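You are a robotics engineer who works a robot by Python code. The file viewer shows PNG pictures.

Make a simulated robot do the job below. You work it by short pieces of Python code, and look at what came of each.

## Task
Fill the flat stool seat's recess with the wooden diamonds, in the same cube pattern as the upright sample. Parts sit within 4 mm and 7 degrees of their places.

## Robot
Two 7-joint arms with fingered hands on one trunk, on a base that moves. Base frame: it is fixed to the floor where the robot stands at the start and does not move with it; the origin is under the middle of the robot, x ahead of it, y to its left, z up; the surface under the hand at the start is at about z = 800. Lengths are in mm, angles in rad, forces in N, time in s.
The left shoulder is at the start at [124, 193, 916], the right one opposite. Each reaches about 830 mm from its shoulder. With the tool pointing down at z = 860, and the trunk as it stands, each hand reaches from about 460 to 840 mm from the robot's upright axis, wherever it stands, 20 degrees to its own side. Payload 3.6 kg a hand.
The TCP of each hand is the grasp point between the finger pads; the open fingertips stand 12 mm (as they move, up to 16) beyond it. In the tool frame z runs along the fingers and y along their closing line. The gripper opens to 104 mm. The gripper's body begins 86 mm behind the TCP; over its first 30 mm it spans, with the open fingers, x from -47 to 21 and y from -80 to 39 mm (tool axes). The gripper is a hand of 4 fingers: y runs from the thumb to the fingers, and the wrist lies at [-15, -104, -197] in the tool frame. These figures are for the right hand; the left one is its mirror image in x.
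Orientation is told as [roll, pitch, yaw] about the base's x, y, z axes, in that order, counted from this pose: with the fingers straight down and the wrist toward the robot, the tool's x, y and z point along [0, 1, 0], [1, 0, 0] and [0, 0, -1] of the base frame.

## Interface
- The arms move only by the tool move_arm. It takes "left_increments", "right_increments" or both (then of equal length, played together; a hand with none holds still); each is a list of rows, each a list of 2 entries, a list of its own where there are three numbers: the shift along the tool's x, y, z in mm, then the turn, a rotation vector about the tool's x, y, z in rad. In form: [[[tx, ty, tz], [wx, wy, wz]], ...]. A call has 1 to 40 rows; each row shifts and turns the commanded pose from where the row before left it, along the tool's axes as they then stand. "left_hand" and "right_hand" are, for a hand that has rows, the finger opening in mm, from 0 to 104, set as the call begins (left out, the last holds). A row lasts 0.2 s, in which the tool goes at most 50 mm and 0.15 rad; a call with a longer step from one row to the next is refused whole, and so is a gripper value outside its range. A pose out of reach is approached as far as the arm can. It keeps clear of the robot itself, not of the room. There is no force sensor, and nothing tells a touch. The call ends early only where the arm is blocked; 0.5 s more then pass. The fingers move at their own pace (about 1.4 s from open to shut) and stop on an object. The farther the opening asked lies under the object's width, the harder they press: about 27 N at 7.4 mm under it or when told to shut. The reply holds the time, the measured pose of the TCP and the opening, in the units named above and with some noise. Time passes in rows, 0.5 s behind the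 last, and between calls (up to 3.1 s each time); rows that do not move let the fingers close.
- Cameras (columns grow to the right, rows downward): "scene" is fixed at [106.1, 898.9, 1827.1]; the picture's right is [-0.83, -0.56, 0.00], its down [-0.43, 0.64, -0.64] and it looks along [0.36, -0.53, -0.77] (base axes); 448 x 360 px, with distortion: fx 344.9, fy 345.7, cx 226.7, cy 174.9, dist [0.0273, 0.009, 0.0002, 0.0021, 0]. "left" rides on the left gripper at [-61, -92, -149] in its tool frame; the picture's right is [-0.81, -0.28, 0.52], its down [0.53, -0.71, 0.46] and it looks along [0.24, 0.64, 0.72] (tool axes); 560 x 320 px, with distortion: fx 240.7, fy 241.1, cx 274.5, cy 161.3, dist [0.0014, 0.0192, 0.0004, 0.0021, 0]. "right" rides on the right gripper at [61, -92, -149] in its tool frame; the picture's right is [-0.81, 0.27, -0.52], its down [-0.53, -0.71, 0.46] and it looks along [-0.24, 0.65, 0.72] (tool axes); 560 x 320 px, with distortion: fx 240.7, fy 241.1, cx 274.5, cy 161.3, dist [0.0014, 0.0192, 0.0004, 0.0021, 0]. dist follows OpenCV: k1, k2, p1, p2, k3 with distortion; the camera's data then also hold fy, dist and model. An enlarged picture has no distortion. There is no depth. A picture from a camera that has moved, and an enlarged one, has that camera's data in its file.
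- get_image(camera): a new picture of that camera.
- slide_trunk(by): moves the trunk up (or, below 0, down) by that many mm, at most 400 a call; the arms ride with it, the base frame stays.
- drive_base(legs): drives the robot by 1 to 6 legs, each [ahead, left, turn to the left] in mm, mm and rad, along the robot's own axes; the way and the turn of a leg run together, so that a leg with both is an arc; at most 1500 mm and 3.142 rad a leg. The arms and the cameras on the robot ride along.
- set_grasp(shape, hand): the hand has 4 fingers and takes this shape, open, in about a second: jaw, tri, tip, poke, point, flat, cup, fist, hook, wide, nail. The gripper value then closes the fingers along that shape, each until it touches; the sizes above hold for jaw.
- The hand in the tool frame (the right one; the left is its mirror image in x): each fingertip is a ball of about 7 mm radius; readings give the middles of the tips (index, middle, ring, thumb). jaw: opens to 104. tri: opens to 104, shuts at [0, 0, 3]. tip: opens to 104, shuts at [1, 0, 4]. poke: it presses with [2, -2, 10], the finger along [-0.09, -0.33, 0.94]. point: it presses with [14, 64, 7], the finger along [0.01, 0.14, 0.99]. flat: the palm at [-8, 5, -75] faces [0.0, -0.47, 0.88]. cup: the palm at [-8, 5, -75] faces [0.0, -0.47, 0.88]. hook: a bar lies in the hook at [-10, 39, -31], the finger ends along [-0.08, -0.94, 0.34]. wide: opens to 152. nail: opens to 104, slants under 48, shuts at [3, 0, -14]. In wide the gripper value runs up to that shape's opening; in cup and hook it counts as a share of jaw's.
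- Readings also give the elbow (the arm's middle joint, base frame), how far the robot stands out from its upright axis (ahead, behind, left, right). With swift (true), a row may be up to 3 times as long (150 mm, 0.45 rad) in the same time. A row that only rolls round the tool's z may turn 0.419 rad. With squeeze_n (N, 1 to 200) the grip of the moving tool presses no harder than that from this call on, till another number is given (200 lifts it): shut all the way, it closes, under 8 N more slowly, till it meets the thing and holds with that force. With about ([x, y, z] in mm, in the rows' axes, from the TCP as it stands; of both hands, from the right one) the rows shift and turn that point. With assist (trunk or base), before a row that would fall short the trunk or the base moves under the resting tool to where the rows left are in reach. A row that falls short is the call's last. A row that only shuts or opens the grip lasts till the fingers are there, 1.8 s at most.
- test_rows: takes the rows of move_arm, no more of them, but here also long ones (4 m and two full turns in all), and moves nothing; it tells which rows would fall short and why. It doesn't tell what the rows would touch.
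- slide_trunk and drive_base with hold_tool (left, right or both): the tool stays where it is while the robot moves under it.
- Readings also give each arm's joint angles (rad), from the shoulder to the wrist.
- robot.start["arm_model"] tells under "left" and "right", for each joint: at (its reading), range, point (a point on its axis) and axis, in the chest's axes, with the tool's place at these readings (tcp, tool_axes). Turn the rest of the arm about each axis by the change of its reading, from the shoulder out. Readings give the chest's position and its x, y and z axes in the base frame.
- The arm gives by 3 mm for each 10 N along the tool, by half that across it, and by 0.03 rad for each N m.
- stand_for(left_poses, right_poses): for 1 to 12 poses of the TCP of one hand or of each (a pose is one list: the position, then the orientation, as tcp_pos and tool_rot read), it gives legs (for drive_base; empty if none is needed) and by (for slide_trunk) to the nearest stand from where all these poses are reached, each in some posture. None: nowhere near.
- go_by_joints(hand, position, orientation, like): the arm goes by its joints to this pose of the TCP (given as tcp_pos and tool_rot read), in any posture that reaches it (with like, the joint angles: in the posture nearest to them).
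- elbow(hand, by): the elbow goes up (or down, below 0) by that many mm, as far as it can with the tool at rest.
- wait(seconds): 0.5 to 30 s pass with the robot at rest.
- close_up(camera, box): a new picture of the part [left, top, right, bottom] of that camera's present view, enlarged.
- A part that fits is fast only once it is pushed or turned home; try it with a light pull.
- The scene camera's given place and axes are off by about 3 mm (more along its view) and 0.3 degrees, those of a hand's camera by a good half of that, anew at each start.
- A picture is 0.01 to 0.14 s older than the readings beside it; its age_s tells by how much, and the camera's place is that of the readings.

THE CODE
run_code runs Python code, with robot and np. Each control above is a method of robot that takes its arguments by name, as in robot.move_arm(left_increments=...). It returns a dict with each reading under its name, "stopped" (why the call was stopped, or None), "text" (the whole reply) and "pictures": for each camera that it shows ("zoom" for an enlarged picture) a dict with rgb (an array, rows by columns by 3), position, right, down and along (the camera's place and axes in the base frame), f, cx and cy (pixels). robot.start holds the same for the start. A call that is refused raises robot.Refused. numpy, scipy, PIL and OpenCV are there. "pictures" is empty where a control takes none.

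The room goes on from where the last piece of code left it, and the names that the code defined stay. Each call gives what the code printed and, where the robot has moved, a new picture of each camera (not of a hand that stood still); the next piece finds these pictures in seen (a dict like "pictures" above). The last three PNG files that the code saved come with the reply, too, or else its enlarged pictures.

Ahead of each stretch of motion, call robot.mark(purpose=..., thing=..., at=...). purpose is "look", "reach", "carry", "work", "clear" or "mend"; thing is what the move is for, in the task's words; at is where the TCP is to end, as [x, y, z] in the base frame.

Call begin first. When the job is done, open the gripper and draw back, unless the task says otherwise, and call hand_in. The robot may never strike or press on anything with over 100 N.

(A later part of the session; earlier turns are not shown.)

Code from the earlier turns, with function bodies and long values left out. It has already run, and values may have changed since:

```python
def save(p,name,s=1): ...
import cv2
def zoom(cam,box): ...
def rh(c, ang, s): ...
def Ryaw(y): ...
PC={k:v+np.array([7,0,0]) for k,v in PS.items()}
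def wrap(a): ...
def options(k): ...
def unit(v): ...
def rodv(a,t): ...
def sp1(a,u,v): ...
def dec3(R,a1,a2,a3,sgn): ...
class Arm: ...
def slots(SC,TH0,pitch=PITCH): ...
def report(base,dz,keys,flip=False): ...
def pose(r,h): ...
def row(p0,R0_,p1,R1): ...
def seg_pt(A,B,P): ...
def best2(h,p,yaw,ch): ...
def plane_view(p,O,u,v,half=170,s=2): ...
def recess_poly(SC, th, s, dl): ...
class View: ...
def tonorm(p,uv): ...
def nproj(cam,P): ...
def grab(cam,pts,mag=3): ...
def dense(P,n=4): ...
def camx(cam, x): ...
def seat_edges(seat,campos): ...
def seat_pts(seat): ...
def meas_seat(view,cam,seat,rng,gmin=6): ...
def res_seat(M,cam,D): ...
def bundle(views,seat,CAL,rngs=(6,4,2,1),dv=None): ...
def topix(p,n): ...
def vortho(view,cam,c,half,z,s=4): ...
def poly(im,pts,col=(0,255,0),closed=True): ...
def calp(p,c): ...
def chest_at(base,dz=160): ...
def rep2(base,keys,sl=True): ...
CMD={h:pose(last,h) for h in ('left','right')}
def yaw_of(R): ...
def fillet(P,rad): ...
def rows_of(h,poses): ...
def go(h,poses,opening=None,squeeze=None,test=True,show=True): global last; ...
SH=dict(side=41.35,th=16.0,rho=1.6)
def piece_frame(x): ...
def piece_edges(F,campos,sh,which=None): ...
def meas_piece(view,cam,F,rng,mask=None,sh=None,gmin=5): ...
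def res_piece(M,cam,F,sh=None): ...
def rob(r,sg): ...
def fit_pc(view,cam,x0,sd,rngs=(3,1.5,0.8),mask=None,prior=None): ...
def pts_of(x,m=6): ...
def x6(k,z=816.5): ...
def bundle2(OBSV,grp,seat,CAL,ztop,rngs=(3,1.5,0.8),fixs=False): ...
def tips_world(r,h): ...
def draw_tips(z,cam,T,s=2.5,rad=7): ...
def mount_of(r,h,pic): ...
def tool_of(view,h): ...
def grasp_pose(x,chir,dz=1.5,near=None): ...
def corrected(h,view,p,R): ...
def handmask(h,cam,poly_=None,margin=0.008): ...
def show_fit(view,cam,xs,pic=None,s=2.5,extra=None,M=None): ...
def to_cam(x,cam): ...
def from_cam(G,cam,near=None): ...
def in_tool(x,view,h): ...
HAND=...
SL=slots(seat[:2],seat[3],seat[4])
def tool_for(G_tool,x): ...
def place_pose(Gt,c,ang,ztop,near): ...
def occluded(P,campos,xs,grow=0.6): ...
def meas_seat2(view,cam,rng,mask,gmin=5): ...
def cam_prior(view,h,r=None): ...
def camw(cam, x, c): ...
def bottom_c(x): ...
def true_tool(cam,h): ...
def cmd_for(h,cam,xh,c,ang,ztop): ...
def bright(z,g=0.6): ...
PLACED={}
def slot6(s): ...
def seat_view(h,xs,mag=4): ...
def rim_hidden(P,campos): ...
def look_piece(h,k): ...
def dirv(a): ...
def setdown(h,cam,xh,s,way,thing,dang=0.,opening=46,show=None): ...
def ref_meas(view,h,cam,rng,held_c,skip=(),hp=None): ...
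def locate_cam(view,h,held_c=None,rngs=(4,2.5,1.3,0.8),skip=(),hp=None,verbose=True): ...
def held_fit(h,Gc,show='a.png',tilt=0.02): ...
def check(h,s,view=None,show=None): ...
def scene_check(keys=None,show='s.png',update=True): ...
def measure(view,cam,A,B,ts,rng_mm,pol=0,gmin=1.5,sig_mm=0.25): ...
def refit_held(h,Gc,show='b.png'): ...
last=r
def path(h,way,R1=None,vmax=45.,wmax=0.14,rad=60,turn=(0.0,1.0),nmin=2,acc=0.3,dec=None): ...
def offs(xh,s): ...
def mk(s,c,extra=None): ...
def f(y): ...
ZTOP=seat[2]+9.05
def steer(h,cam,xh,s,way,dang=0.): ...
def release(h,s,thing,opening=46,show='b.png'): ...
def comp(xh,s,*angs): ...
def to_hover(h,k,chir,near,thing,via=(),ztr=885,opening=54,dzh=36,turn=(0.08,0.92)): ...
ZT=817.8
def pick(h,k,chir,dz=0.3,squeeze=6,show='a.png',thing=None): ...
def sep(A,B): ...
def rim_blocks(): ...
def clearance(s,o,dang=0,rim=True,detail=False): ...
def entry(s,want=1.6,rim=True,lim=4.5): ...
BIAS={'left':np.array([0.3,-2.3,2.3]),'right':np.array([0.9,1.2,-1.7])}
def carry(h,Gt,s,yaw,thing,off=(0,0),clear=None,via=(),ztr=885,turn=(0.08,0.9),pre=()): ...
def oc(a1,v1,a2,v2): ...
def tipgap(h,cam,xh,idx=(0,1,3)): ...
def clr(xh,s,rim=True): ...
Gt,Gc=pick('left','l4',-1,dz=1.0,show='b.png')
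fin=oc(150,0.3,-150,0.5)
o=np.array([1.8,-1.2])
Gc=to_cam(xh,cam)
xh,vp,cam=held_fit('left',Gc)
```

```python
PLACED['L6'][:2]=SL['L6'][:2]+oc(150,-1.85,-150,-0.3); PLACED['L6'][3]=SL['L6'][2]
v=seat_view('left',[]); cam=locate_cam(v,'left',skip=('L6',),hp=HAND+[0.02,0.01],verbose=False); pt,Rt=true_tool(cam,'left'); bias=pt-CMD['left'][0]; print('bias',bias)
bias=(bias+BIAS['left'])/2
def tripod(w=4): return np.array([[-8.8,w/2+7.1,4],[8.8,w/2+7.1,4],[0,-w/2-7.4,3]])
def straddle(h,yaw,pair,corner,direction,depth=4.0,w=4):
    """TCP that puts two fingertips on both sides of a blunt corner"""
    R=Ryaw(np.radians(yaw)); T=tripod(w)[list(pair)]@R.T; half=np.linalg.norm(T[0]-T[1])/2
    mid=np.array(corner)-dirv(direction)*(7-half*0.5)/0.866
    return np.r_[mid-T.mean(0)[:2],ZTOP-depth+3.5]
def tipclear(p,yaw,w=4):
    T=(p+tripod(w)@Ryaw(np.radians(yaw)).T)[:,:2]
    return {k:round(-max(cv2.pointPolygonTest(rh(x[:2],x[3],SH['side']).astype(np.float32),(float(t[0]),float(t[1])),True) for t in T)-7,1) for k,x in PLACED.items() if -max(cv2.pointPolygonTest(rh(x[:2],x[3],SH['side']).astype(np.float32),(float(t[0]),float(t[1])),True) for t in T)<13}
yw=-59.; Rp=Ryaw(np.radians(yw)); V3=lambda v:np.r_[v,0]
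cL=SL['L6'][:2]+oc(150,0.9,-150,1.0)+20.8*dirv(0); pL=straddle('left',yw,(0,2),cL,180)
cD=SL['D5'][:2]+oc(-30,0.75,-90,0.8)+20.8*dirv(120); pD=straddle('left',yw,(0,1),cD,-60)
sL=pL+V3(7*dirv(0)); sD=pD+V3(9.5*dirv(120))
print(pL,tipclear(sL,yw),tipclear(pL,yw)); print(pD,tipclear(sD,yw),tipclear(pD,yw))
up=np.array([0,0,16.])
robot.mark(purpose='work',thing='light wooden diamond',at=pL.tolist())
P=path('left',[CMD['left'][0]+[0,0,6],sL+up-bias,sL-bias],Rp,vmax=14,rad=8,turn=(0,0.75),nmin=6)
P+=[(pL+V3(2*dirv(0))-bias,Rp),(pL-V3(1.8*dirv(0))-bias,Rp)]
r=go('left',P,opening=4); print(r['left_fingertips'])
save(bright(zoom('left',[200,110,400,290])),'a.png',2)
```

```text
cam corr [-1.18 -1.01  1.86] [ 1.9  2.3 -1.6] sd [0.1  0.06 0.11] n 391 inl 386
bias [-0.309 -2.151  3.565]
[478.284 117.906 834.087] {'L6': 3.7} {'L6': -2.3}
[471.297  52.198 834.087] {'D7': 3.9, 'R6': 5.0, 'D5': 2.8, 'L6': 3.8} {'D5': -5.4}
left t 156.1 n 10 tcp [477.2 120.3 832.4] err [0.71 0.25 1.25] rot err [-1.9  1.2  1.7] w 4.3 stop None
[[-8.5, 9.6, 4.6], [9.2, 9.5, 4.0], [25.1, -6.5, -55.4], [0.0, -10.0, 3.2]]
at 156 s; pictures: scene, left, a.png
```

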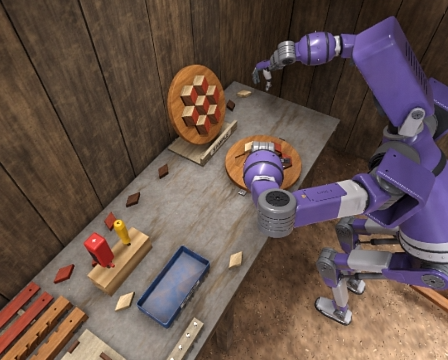

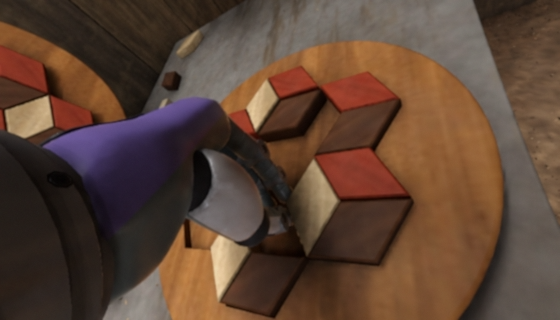

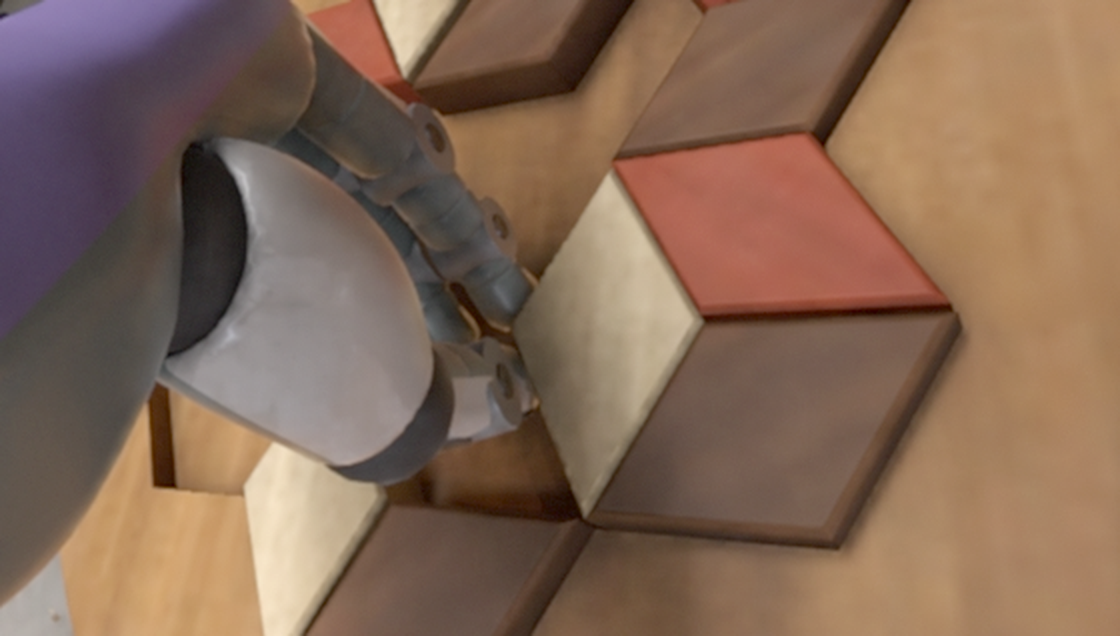

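```python
PLACED['L6'][:2]=SL['L6'][:2]+oc(150,0.9,-150,1.0)
robot.mark(purpose='mend',thing='dark wooden diamond',at=pD.tolist())
P=path('left',[pL+V3(5*dirv(0))+[0,0,2]-bias,pL+V3(6*dirv(0))+up+[0,-8,0]-bias,sD+up-bias,sD-bias],Rp,vmax=20,rad=9,nmin=6)
P+=[(pD+V3(4*dirv(120))-bias,Rp),(pD-V3(0.5*dirv(120))-bias,Rp),(pD-V3(2.0*dirv(120))-bias,Rp)]
r=go('left',P)
save(bright(zoom('left',[200,90,400,290])),'a.png',2)
p,R=grasp_pose(x6('l3',ZT),-1,near=np.radians(-33)); p0=CMD['left'][0]
robot.mark(purpose='reach',thing='light wooden diamond',at=p.tolist())
b=p0+V3(5*dirv(120))
r=go('left',[(b+[0,0,3],Rp),(b+[0,0,16],Rp)],test=False)
r=to_hover('left','l3',-1,-33,'light wooden diamond')
PLACED['D5'][:2]=SL['D5'][:2]+oc(-30,0.75,-90,0.8)
scene_check()
```

```text
left t 158.4 n 9 tcp [472.7  53.5 834.5] err [0.32 0.76 3.35] rot err [-1.7 -1.   3.7] w 2.3 stop None
left t 159.3 n 2 tcp [469.5  57.4 848.6] err [-0.18  0.45  1.45] rot err [1.  4.1 5.7] w 3.6 stop None
left t 162.7 n 15 tcp [359.6 472.1 854.8] err [-0.01 -1.36  1.  ] rot err [ 0.3 -1.4  2.7] w 54.5 stop None
R7 off [-0.39 -0.3 ] deg -0.51 B0:-0.02(13) T2:-0.00(19) T3:-0.01(19) sd [0.08 0.11]
R5 off [ 0.59 -0.32] deg 0.57 T2:0.02(19) T3:0.00(19) sd [0.13 0.11]
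L5 off [0.81 0.92] deg -0.19 T1:0.01(19) T2:0.01(19) sd [0.09 0.12]
R2 off [0.48 0.51] deg -0.05 B1:0.01(19) T2:0.02(19) T3:-0.01(19) sd [0.1  0.08]
D7 off [-0.04 -0.47] deg -0.22 T2:-0.00(19) T3:0.01(19) sd [0.11 0.1 ]
L2 off [0.64 0.24] deg -0.16 B0:-0.09(17) T1:-0.05(19) T2:-0.05(19) B3:-0.50(2) sd [0.07 0.12]
R6 off [-0.03 -0.87] deg -0.1 T2:-0.01(19) T3:0.00(19) sd [0.15 0.11]
D6 off [-0.53 -0.04] deg 0.16 T2:0.00(19) T3:-0.01(19) sd [0.11 0.1 ]
L3 off [ 1.34 -0.37] deg 0.44 T1:-0.02(19) T2:0.00(19) sd [0.1  0.12]
D3 off [ 1.34 -1.16] deg -0.6 T2:-0.02(19) T3:0.02(13) sd [0.16 0.14]
D5 off [ 0.53 -0.49] deg -0.12 B1:-0.35(2) T2:-0.03(19) T3:0.04(19) sd [0.1  0.11]
L6 off [-1.29  0.2 ] deg 0.3 T1:-0.05(18) T2:0.00(19) B3:-0.06(15) sd [0.07 0.11]
at 163 s; pictures: scene, left, a.png, s.png
```

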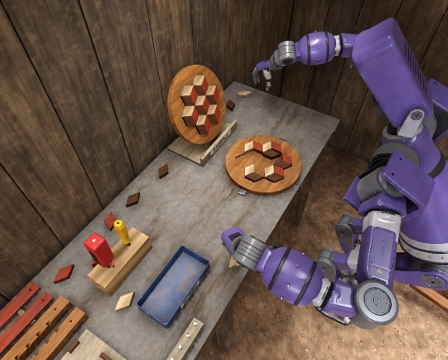

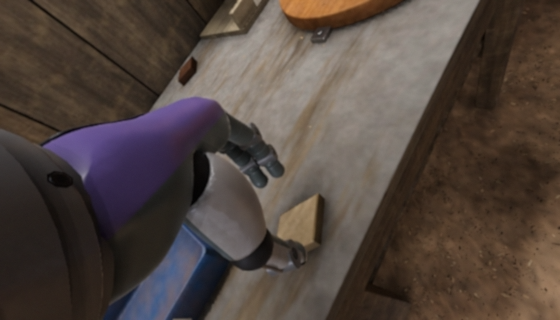

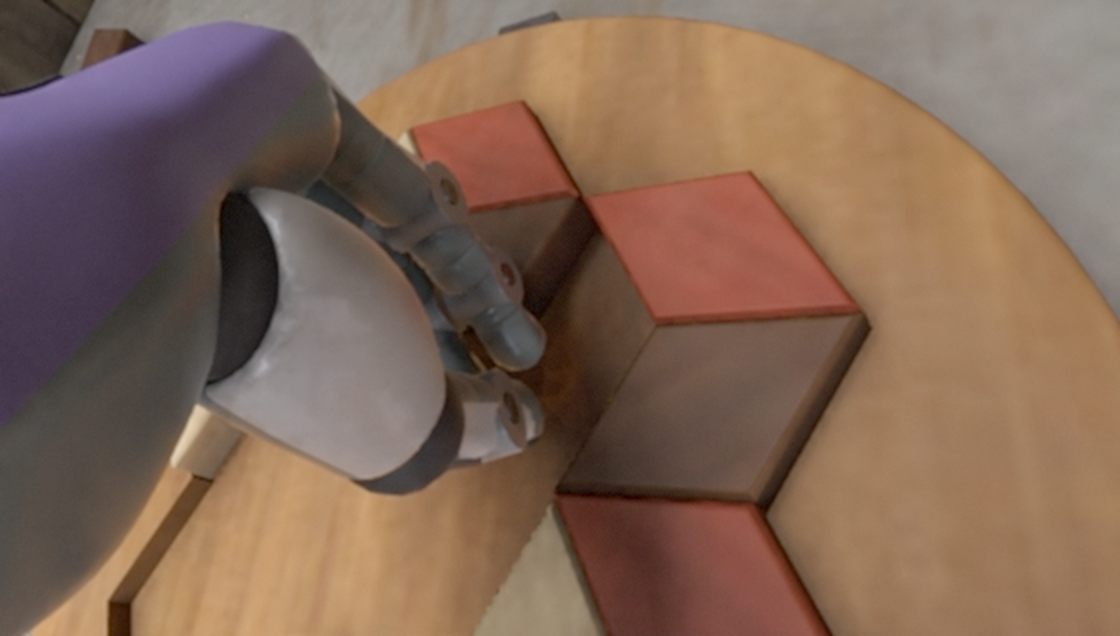

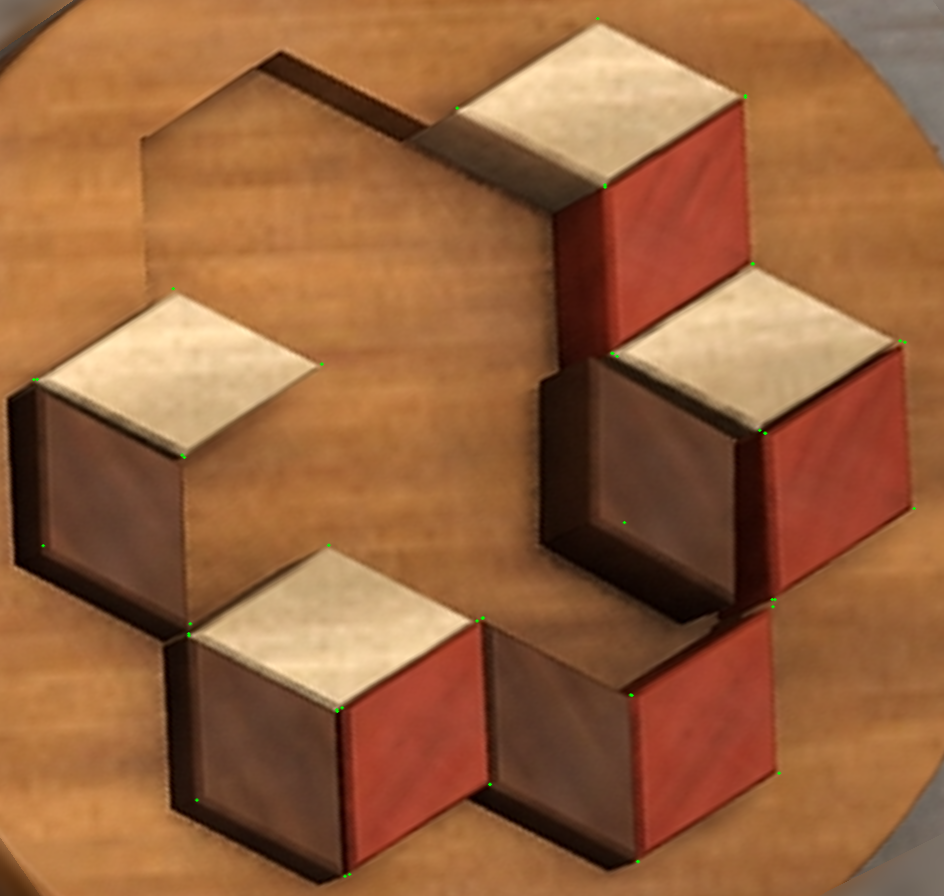

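```python
PLACED['D5'][:2]=SL['D5'][:2]+[-0.8,6.6]; scene_check(['D5'],show=None); scene_check(['D5','R5','L5'],show=None)
Gt,Gc=pick('left','l3',-1,dz=1.2,show='b.png')
xD=PLACED['D5']; ctc=xD[:2]+18.03*dirv(90)-3.0*dirv(0)
tipoff=SH['side']*np.sqrt(3)/2*dirv(90); startc=ctc+tipoff+2.5*dirv(110); o0=startc-SL['L7'][:2]; print(o0,clearance('L7',o0,rim=False,detail=True))
carry('left',Gt,'L7',-28,'light wooden diamond',off=o0,clear=ZTOP+SH['th']+2)
xh,vp,cam=held_fit('left',Gc); clr(xh,'L7',False); print('tips under top',tipgap('left',cam,xh),bottom_c(xh)[:2]-startc,xh[2]-ZTOP)
```

```text
D5 off [0.05 6.99] deg -2.1 B0:-0.01(19) B1:-0.08(19) T2:-0.05(19) T3:-0.11(19) sd [0.08 0.08]
D5 off [0.05 6.99] deg -2.1 B0:-0.01(19) B1:-0.08(19) T2:-0.04(19) T3:-0.12(19) sd [0.08 0.08]
R5 off [ 0.56 -0.29] deg 0.5 B1:0.12(1) T2:0.03(19) T3:0.00(19) sd [0.11 0.1 ]
L5 off [0.82 0.92] deg -0.21 T1:0.03(19) T2:0.01(19) sd [0.09 0.12]
l3 seen [361.81 478.9  816.51] 86.39 vs map [-0.3  1.7] {'B0': '6/6', 'B1': '19/19', 'T2': '17/19', 'V2': '4/4', 'T3': '7/7'}
left t 163.9 n 4 tcp [359.1 475.5 819.7] err [ 0.05 -0.2   2.16] rot err [ 1.1 -1.9  3.7] w 54.5 stop None
left t 165.6 n 1 tcp [359.2 475.4 819.6] err [ 0.15 -0.3   2.06] rot err [ 1.1 -1.9  3.7] w 29.6 stop None
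[[-7.8, 20.6, 4.3], [8.3, 20.6, 4.9], [24.9, -5.9, -59.9], [-0.4, -25.2, 2.1]]
held [361.95 477.94 816.88] 86.57 {'B0': '1/1', 'B1': '19/19', 'T2': '19/19', 'V2': '4/4'} in tool [4.49 0.93 1.88]
[26.025 46.402] {'D5': 2.2, 'L6': 3.38}
left t 169.0 n 15 tcp [479.7  87.  853.4] err [ 0.92 -0.07  1.03] rot err [-1.3 -0.4 -5.1] w 29.4 stop None
[[-8.6, 21.2, 4.3], [8.3, 20.6, 4.9], [24.7, -5.2, -64.6], [-0.4, -25.2, 2.1]] [2.347, 0.887, -1.895, 2.246, 0.974, -0.984, 1.093]
cam corr [-1.53 -0.82  1.71] [ 2.1  2.3 -0.5] sd [0.08 0.07 0.09] n 416 inl 387
   T5:0.2 | R7.T0:0.1 R7.T2:0.1 R7.T3:-0.1 R5.T0:-0.1 R5.B1:-0.1 R5.T3:-0.1 L5.B1:0.3 L5.T2:0.1 L5.T3:0.0 R2.T0:0.3 R2.T3:-0.0 D7.B0:-0.4 D7.T2:0.1 D7.T3:-0.2 L2.T2:0.1 R6.T0:0.1 R6.T1:-0.1 R6.T3:0.3 D6.T0:0.0 L3.T3:-0.3 D3.T0:-0.1 D3.B2:-0.2 D3.T3:0.2 D5.B0:-0.1 D5.B1:0.3 D5.T2:-0.1 D5.T3:-0.1 L6.T2:0.1 L6.T3:0.1
held [480.56  90.19 852.75] 92.41 slip [-0.69  0.5  -0.04] [ 0.03 -0.79  1.39] {'B1': '19/19', 'T2': '19/19', 'V2': '4/4'} sd [0.29 0.2  0.38]
clear {'D5': 3.85, 'L6': 0.92}
tips under top [ 9.43  10.015  7.134] [-1.887  1.643] 18.16523255234756
at 169 s; pictures: scene, left, b.png, a.png
```

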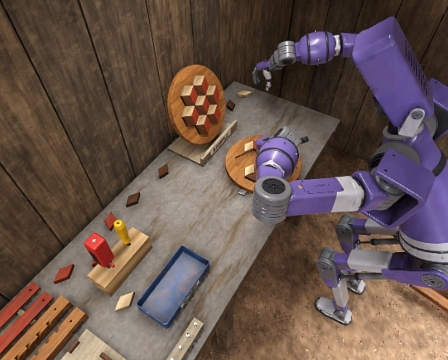

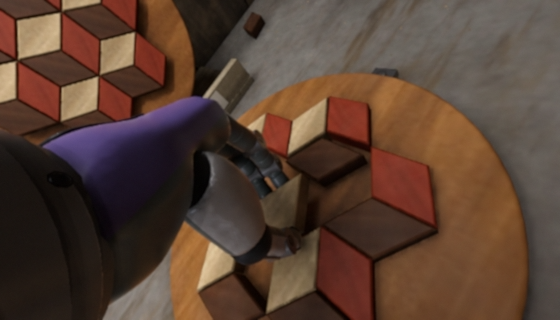

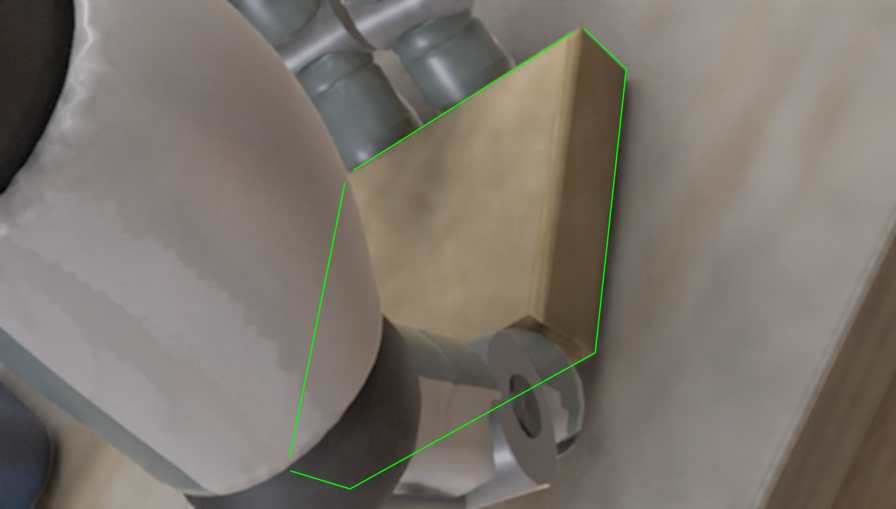

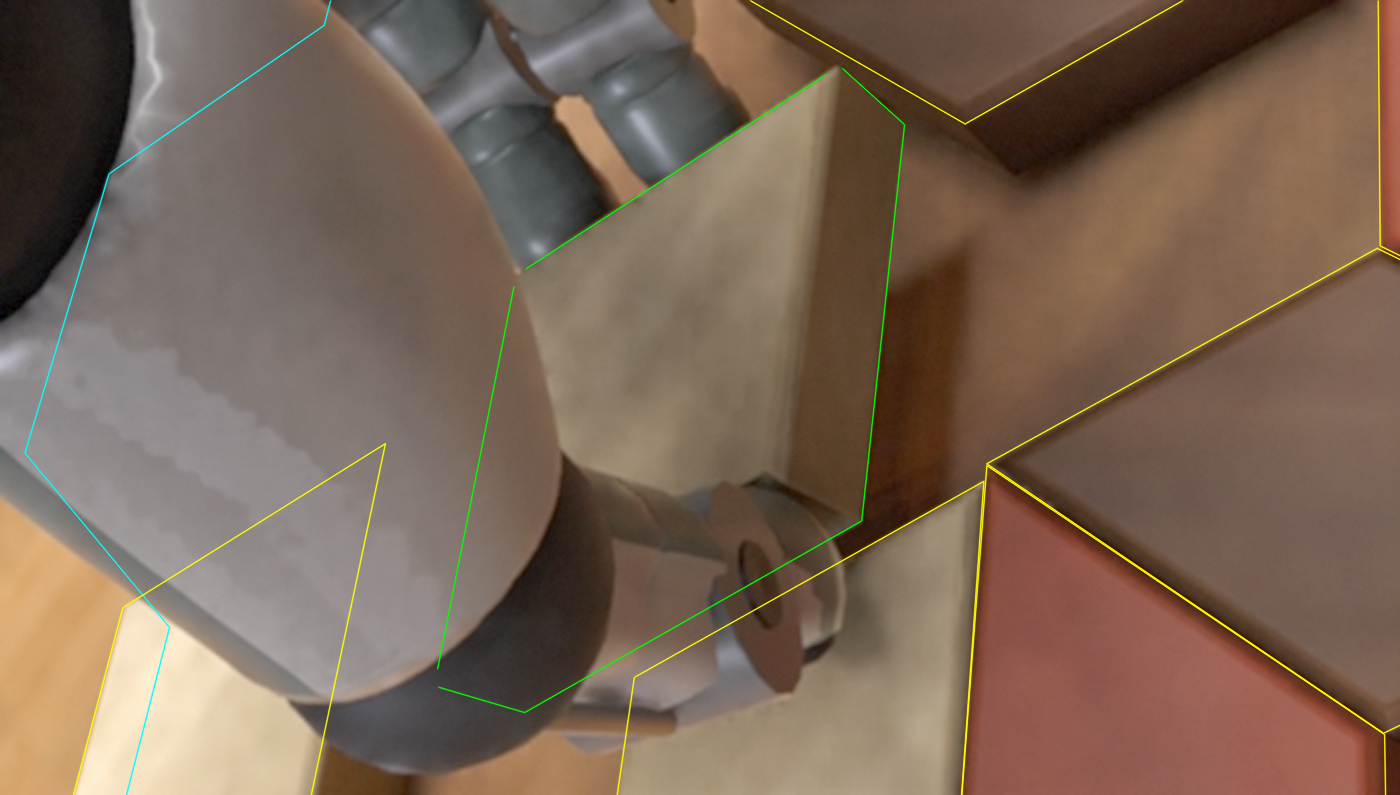

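```python
Gc=to_cam(xh,cam)
home=SL['D5'][:2]+oc(-30,0.75,-90,0.8); endc=home+18.03*dirv(90)-1.5*dirv(0)+tipoff
oS=o0+[1.0,0]; oE=endc-SL['L7'][:2]
robot.mark(purpose='mend',thing='dark wooden diamond',at=cmd_for('left',cam,xh,endc,SL['L7'][2],ZTOP+10)[0].tolist())
steer('left',cam,xh,'L7',[(oS,15),(oS,10.2),(oS*0.6+oE*0.4,10),(oS*0.25+oE*0.75,10),(oE,10),(oE+[0.3,-0.9],10)])
PLACED['D5'][:2]=home; PLACED['D5'][3]=SL['D5'][2]
xh,vp,cam=held_fit('left',Gc); print(bottom_c(xh)[:2]-endc); clr(xh,'L7',False)
```

```text
left t 170.7 n 6 tcp [484.2  74.6 845.3] err [0.37 0.09 1.11] rot err [-1.3  1.8  0.9] w 30.4 stop None
cam corr [-1.32 -0.19  0.59] [ 2.6  1.9 -0.8] sd [0.09 0.07 0.13] n 345 inl 312
   T1:-0.1 F1:-0.3 T2:0.1 F2:0.0 | R7.T0:0.0 R7.T3:-0.0 R5.T0:-0.2 R5.T3:-0.0 L5.T2:0.1 L5.T3:-0.1 R2.T0:0.2 R2.T3:-0.0 D7.T0:-0.3 D7.T2:0.1 D7.T3:-0.2 L2.T2:0.1 R6.T0:0.3 R6.T1:-0.0 L3.B1:0.5 L3.T2:0.1 L3.T3:-0.2 D3.T0:-0.2 D3.B2:-0.2 D3.T3:0.3 D5.B0:0.5 D5.B1:0.0 D5.T2:-0.3 D5.T3:0.1 L6.T3:0.9
held [485.27  78.28 843.99] 92.9 slip [-0.04  0.54 -0.01] [-0.04  0.7  -1.59] {'B1': '17/17', 'T2': '18/18', 'V2': '1/2'} sd [0.3  0.23 0.39]
[ 0.393 -0.052]
clear {'D5': -0.07}
at 171 s; pictures: scene, left, a.png
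```

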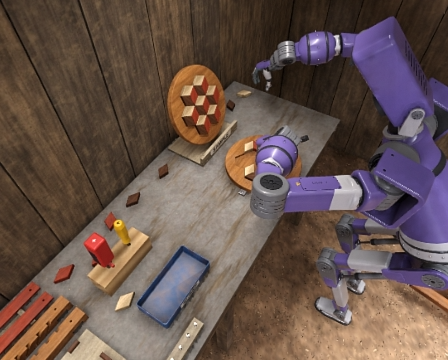

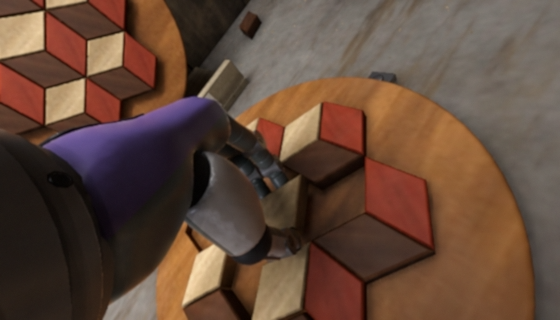

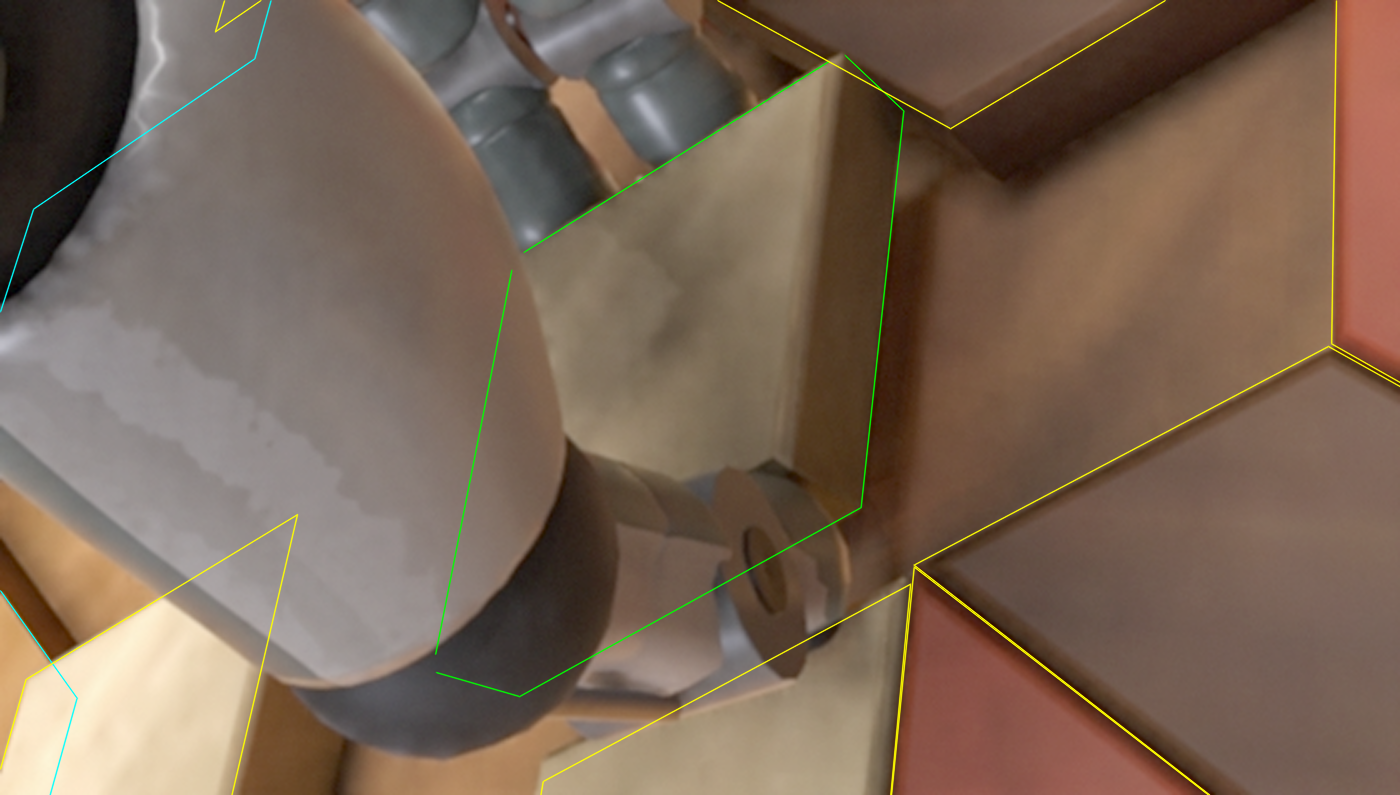

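```python
Gc=to_cam(xh,cam); oN=bottom_c(xh)[:2]-SL['L7'][:2]
oT=oc(-30,0.3,30,1.2)
pa,Ra=cmd_for('left',cam,xh,SL['L7'][:2]+oN+[0,2],SL['L7'][2],ZTOP+10.5)
pb,Rb=cmd_for('left',cam,xh,SL['L7'][:2]+oN+[0,2.5],SL['L7'][2],ZTOP+24)
pc,Rc=cmd_for('left',cam,xh,SL['L7'][:2]+oT,SL['L7'][2],ZTOP+24)
pd,Rd=cmd_for('left',cam,xh,SL['L7'][:2]+oT,SL['L7'][2],ZTOP+18.5)
robot.mark(purpose='carry',thing='light wooden diamond',at=(pd-[0,0,7]).tolist())
r=go('left',path('left',[pa,pb,pc,pd],Rd,vmax=16,rad=6,acc=0.35,dec=0.45))
xh,vp,cam=held_fit('left',Gc); comp(xh,'L7',-30,30); clr(xh,'L7',False)
def refit_placed(h,view,cam,keys,held):
    hm=handmask(h,cam,HAND,0.012)
    for s in keys:
        oth=[q for k,q in PLACED.items() if k!=s]
        mask=lambda P:hm(P)&((P-cam[0])@cam[1][:,2]>30)&~occluded(P,cam[0],held,1.0)&~occluded(P,cam[0],oth,0.0)&~rim_hidden(P,cam[0])
        x,info,sd,M=fit_pc(view,cam,PLACED[s],[.6,.6,.02,.012,.001,.001],mask=mask,rngs=(1.5,0.9)); PLACED[s]=x; x0=slot6(s)
        print(s,'off',(x-x0)[:2].round(2),'deg',np.degrees(x[3]-x0[3]).round(2),info,'sd',sd[:2].round(2))
refit_placed('left',vp,cam,['D5','D7','R7','L6','R5'],[xh]); clr(xh,'L7',False)
```

```text
left t 172.4 n 7 tcp [456.1  37.9 853.6] err [ 0.73 -1.22  0.31] rot err [-1.8  0.9  5.4] w 29.8 stop None
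cam corr [-0.7  -0.4   2.26] [ 2.3 -1.2 -0.3] sd [0.15 0.08 0.19] n 218 inl 210
   T2:0.2 F2:0.0 | R7.T0:0.1 R7.T1:0.0 R7.T3:-0.2 R5.T0:-0.2 R5.T3:0.1 L5.T2:0.2 D7.T0:-0.2 R6.T0:0.1 L3.B1:0.2 L3.T2:-0.0 L3.T3:-0.2 D3.B2:-0.1 D3.T3:0.2 D5.T2:-0.2 L6.T2:0.6 L6.T3:0.7
held [457.17  42.09 853.93] 92.75 slip [ 0.02 -0.17  0.05] [-0.17  0.06  0.41] {'B1': '18/18', 'T2': '19/19', 'V2': '4/4'} sd [0.3  0.2  0.38]
along {-30: 0.93, 30: 1.03} deg 0.11 top over tops 19.34 tilt [-0.1  0.3]
clear {'R7': 1.86, 'R5': 1.37, 'D7': 1.03, 'R6': 1.19, 'D5': 0.22, 'L6': 2.41}
D5 off [ 0.43 -0.57] deg -0.02 {'T2': '4/4'} sd [0.6  0.14]
D7 off [-0.38 -0.62] deg -0.25 {'T0': '14/14', 'V1': '2/2'} sd [0.21 0.06]
R7 off [-0.43 -0.18] deg -0.17 {'T0': '18/19', 'T1': '17/19', 'V2': '0/1', 'T3': '19/19', 'V3': '2/2'} sd [0.07 0.04]
L6 off [ 0.3  -0.22] deg -0.76 {'T2': '9/9', 'T3': '12/12'} sd [0.08 0.14]
R5 off [ 0.44 -0.29] deg 0.17 {'T0': '14/14', 'T3': '19/19', 'V3': '2/2'} sd [0.1  0.07]
clear {'R7': 1.9, 'R5': 1.18, 'D7': 1.25, 'R6': 1.19, 'D5': 0.1, 'L6': 1.38}
at 172 s; pictures: scene, left, a.png
```

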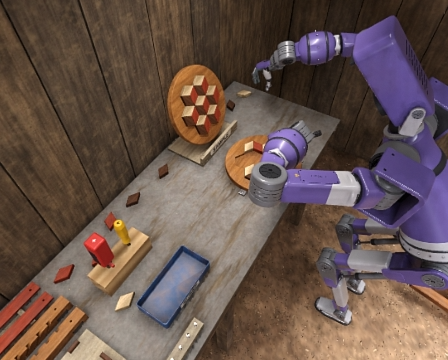

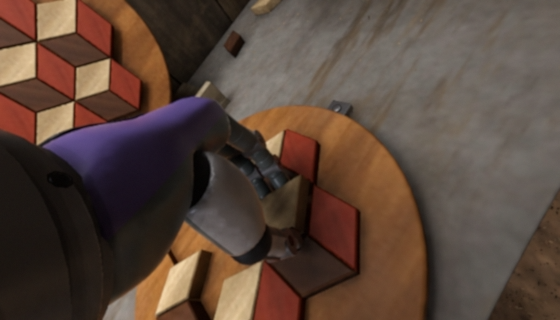

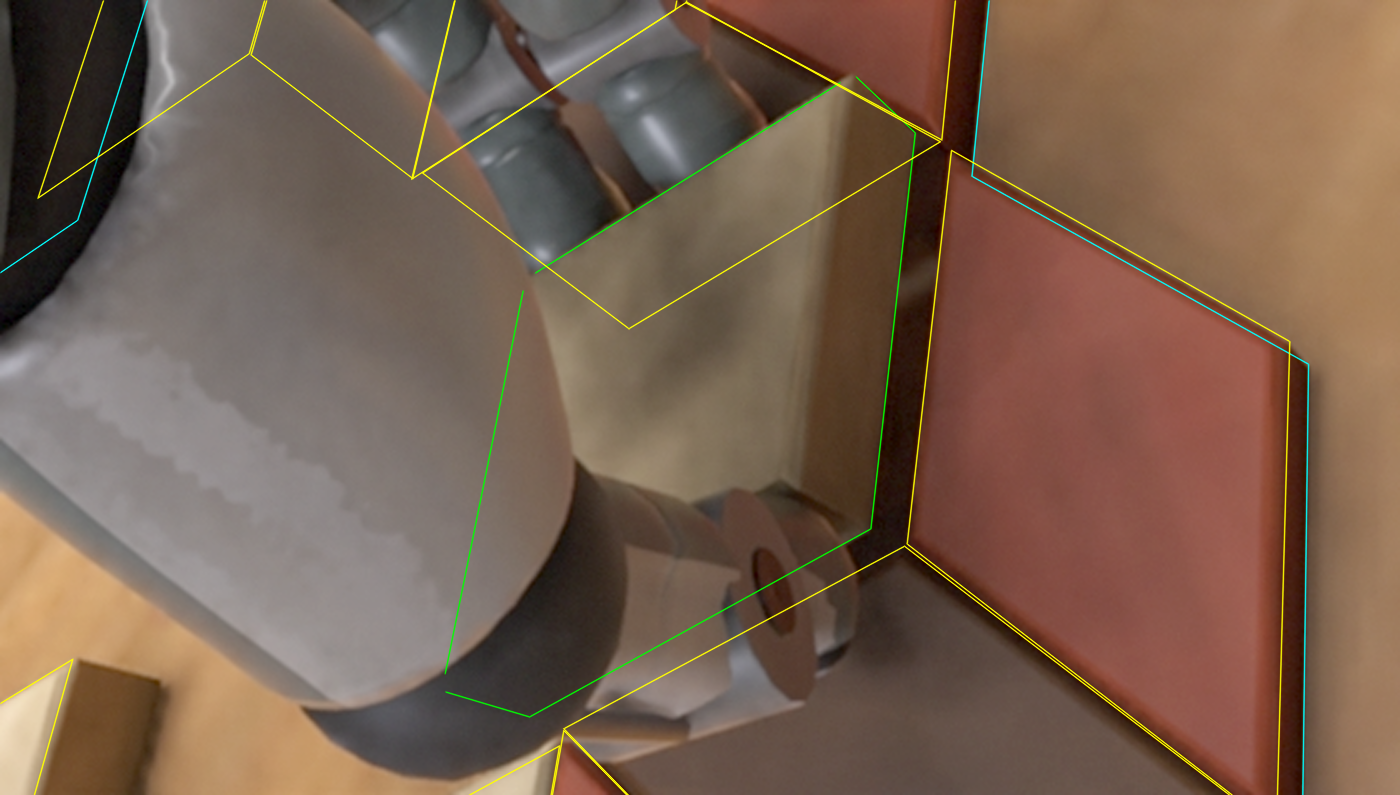

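```python
Gc=to_cam(xh,cam)
o1=oc(-30,0.3,30,0.8); o2=oc(-30,0.3,30,-0.4)
steer('left',cam,xh,'L7',[(o1,17.8),(o1,15.5),(o1,13.3),(o2,12.2),(o2,11.3)],dang=-0.002)
xh,vp,cam=held_fit('left',Gc); comp(xh,'L7',-30,30); clr(xh,'L7',False); print(tipgap('left',cam,xh))
```

```text
left t 173.7 n 5 tcp [454.6  38.4 845.2] err [ 0.4   0.13 -0.05] rot err [-2.2  0.   0.2] w 29.8 stop None
cam corr [-1.07 -0.91  2.31] [ 2.  -1.5  0.4] sd [0.15 0.06 0.17] n 207 inl 199
   T2:0.3 F2:0.1 | R7.T1:-0.0 R7.T3:-0.1 R5.T0:-0.0 R5.T3:-0.0 L5.T2:0.2 D7.T0:-0.0 R6.T0:0.1 L3.B1:0.1 L3.T2:-0.0 L3.T3:-0.1 D3.B2:-0.1 D3.T3:0.1 D5.T2:0.0 L6.T2:0.0 L6.T3:0.0
held [455.9   41.49 845.77] 92.33 slip [ 0.15  0.32 -0.04] [ 0.05 -0.03 -0.51] {'B1': '19/19', 'T2': '18/18', 'V2': '0/4'} sd [0.3  0.23 0.39]
along {-30: 0.22, 30: -0.24} deg -0.31 top over tops 11.18 tilt [-0.1 -0.2]
clear {'R7': 0.61, 'R5': 1.16, 'D7': 0.72, 'R6': 0.71, 'D5': 0.83, 'L6': 0.92}
[9.381 9.342 8.105]
at 174 s; pictures: scene, left, a.png
```

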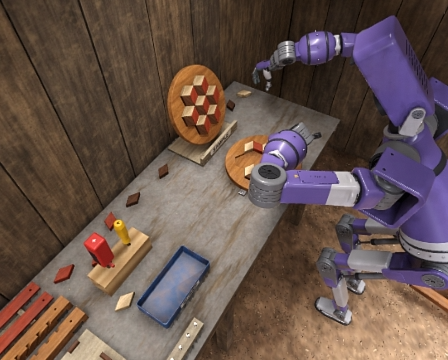

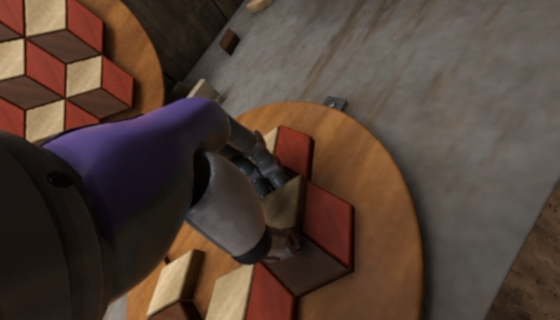

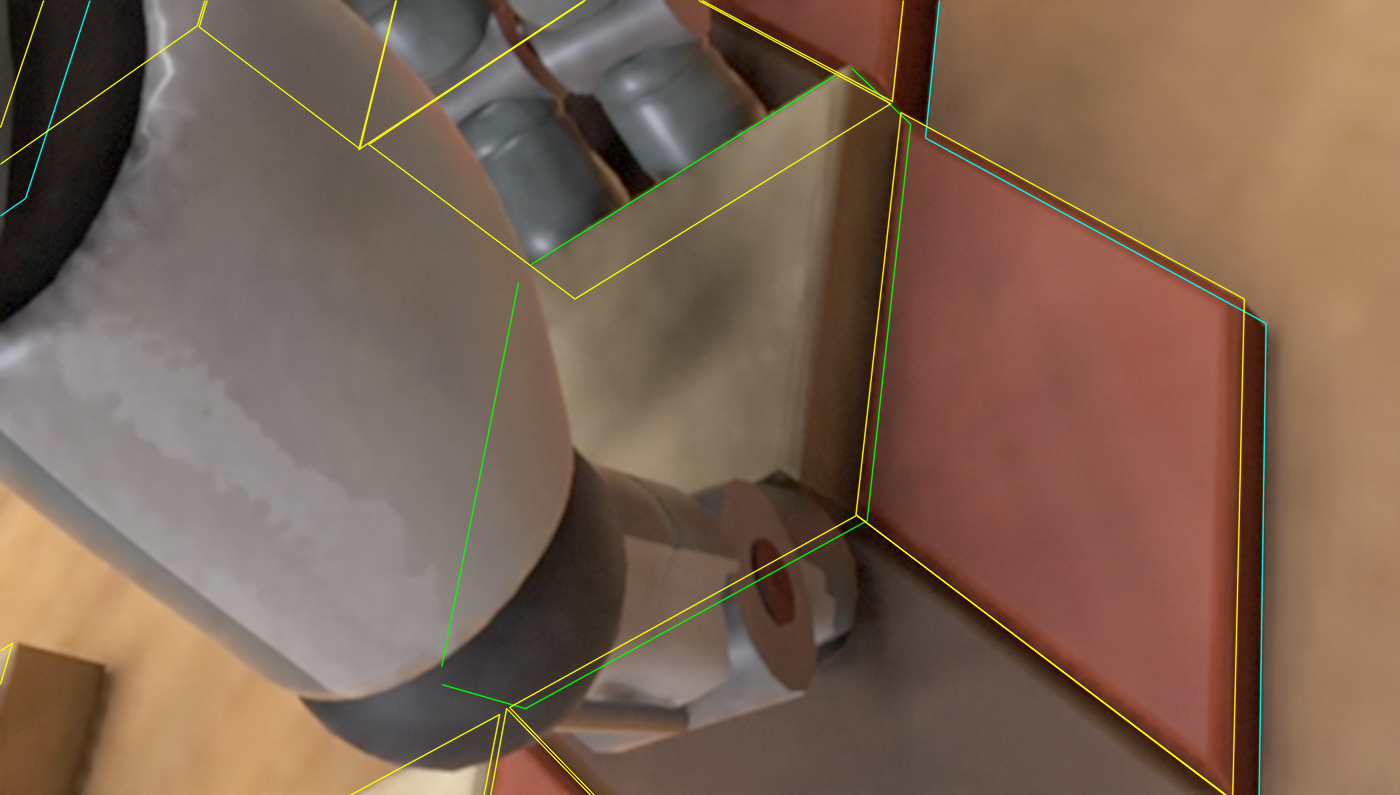

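```python
robot.mark(purpose='clear',thing='light wooden diamond',at=(CMD['left'][0]+[0,0,45]).tolist())
r=go('left',[CMD['left']],squeeze=1); print(r['left_fingertips'])
release('left','L7','light wooden diamond',opening=41)
```

```text
left t 174.4 n 1 tcp [454.5  38.2 845.4] err [ 0.3  -0.07  0.15] rot err [-2.2  0.   0.2] w 29.5 stop None
[[-9.2, 22.3, 4.3], [8.8, 22.3, 4.0], [25.0, -4.7, -62.3], [-0.1, -26.6, 3.0]]
left t 175.5 n 1 tcp [454.3  38.1 845.3] err [ 0.1  -0.17  0.05] rot err [-2.2  0.   0.2] w 40.7 stop None
at 176 s; pictures: scene, left, b.png
```

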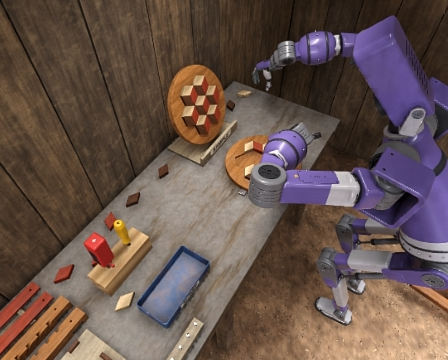

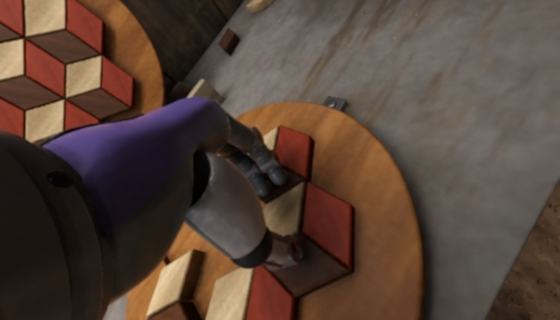

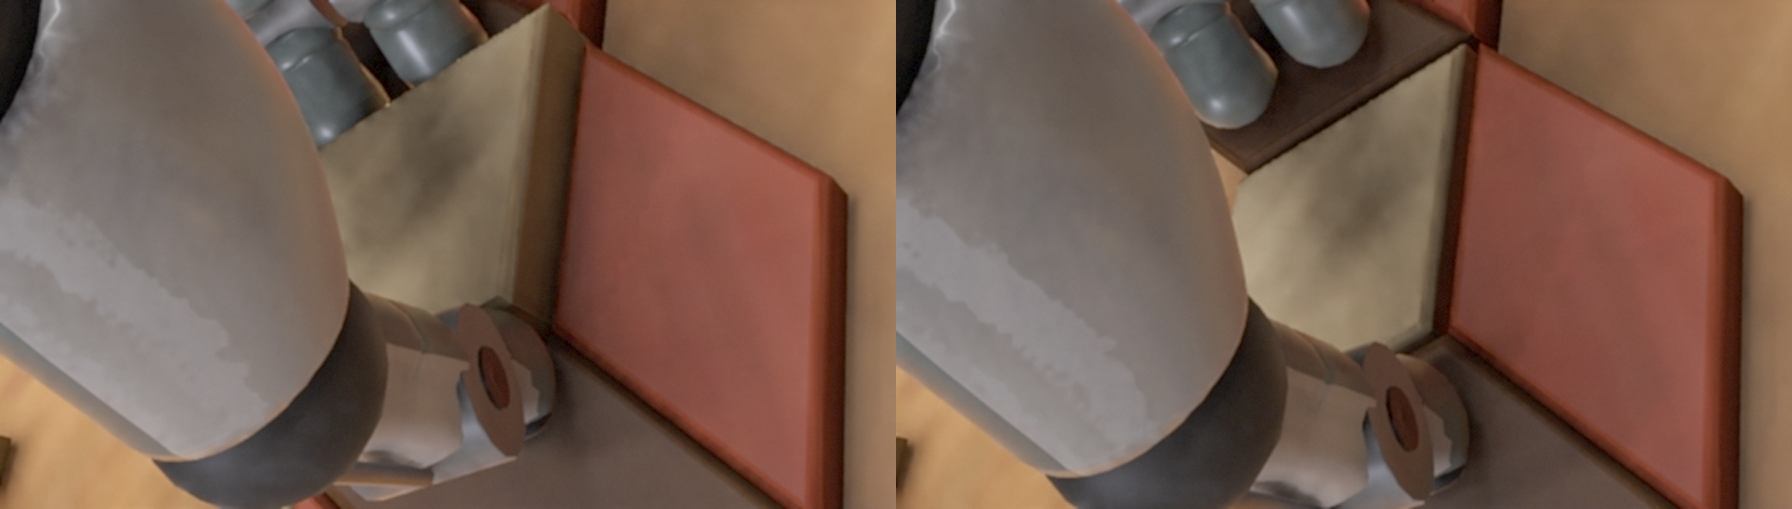

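```python
PLACED['L7'][:2]+=oc(-30,0.3,30,0.4)
p,R=grasp_pose(x6('d1',ZT),-1,near=np.radians(-14)); p0=CMD['left'][0]; print(p)
robot.mark(purpose='reach',thing='dark wooden diamond',at=p.tolist())
r=go('left',path('left',[[p0[0],p0[1],895],[600,300,900],[p[0]-100,p[1],900]],R,rad=60,turn=(0.1,1.0)),opening=54)
scene_check()
plan=[('left','d1',-14,'D1',-88),('right','l6',-18,'L1',32),('right','d3',15,'D2',-88)]
for base in [(60,0,0),(70,0,0),(80,0,0),(70,30,0),(70,-30,0),(70,0,0.1),(70,0,-0.1),(90,0,-0.1),(60,0,0.1)]:
    ch=chest_at(base); print(base,np.array([[best2(h,np.r_[PC[k][:2],818],y,ch),best2(h,np.r_[SL[s][:2],850],y2,ch)] for h,k,y,s,y2 in plan]).round(2).ravel())
print(last['text'])
```

```text
[793.137 324.271 819.3  ]
left t 178.6 n 13 tcp [692.1 323.1 900.7] err [-1.04 -1.17  0.7 ] rot err [-3.4  2.9 -1.4] w 54.5 stop None
R7 off [-0.37 -0.32] deg -0.12 T2:-0.00(19) T3:-0.02(19) sd [0.11 0.11]
R5 off [ 0.55 -0.39] deg 0.3 T2:-0.00(19) T3:-0.01(19) sd [0.13 0.11]
L5 off [0.82 0.83] deg -0.05 T1:-0.00(19) T2:0.00(19) sd [0.09 0.13]
R2 off [0.54 0.54] deg -0.2 B0:-0.15(2) B1:0.01(19) T2:0.12(2) T3:0.01(19) sd [0.16 0.08]
D7 off [ 1.35 -0.37] deg -0.37 T2:-0.00(19) sd [0.24 0.13]
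L2 off [0.6  0.24] deg -0.03 B0:-0.08(19) T1:-0.04(19) T2:-0.04(19) B3:-0.37(2) sd [0.06 0.11]
R6 off [-0.03 -0.87] deg -0.25 T2:-0.00(19) T3:0.01(19) sd [0.12 0.1 ]
D6 off [-0.61 -2.53] deg 1.61 T2:-0.02(16) T3:-0.04(9) sd [0.34 0.22]
L3 off [ 1.38 -0.35] deg 0.36 T1:-0.01(19) T2:-0.00(19) sd [0.1  0.12]
D3 off [ 1.19 -1.07] deg -0.35 T2:0.00(11) sd [0.39 0.24]
D5 off [ 0.87 -0.49] deg -0.23 B0:-0.09(19) T2:-0.07(19) T3:0.01(19) sd [0.13 0.09]
L6 off [ 0.39 -0.54] deg -1.26 T1:-0.03(19) T2:-0.01(19) B3:0.04(7) sd [0.09 0.11]
L7 off [ 0.29 -1.65] deg -0.48 T1:0.44(13) T2:0.01(19) B3:0.04(14) sd [0.08 0.14]
(60, 0, 0) [0.69 0.7  0.78 0.63 0.18 0.14]
(70, 0, 0) [0.8  0.66 0.77 0.63 0.26 0.15]
(80, 0, 0) [0.89 0.61 0.76 0.63 0.33 0.16]
(70, 30, 0) [0.88 0.65 0.78 0.65 0.17 0.23]
(70, -30, 0) [0.68 0.68 0.76 0.54 0.33 0.08]
(70, 0, 0.1) [0.59 0.74 0.75 0.63 0.36 0.24]
(70, 0, -0.1) [0.94 0.58 0.79 0.5  0.13 0.05]
(90, 0, -0.1) [1.07 0.5  0.79 0.51 0.28 0.07]
(60, 0, 0.1) [0.4  0.79 0.77 0.67 0.29 0.24]
time_s: 178.6
left_tcp_pos: [692.1, 323.1, 900.7]
left_tool_rot: [-0.004, 0.002, -0.245]
left_width: 54.5
left_shape: tri
left_fingertips: [[-9.3, 33.6, 4.3], [9.3, 34.4, 4.5], [24.1, -7.3, -55.5], [-0.3, -34.9, 3.7]]
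left_joint angles: [2.32, 0.852, -1.801, 1.122, 1.707, -0.874, 0.012]
left_elbow: [310.9, 409.3, 1110.8]
right_tcp_pos: [703.3, -245.7, 900.0]
right_tool_rot: [-0.002, 0.001, -0.328]
right_width: 51.8
right_shape: tri
right_fingertips: [[8.9, 33.8, 4.2], [-8.1, 34.7, 4.3], [-25.4, -6.5, -54.3], [-0.2, -35.7, 3.2]]
right_joint angles: [2.431, 0.637, -1.993, 1.278, -1.862, 1.035, -2.035]
right_elbow: [343.8, -355.9, 1140.5]
left joints allow a turn about the tool's z of: [0.524, -1.745]
trunk travel left (down, up): [-310.0, 226.0]
robot x, y, heading: [0.9, -1.0, -0.003]
stands out: [767.0, 282.0, 476.0, 433.0]
chest position: [68.1, 0.4, 1090.7]
chest axes: [[0.8314, 0.0, -0.5556], [0.0, 1.0, 0.0], [0.5556, 0.0, 0.8314]]
at 179 s; pictures: scene, left, s.png
```

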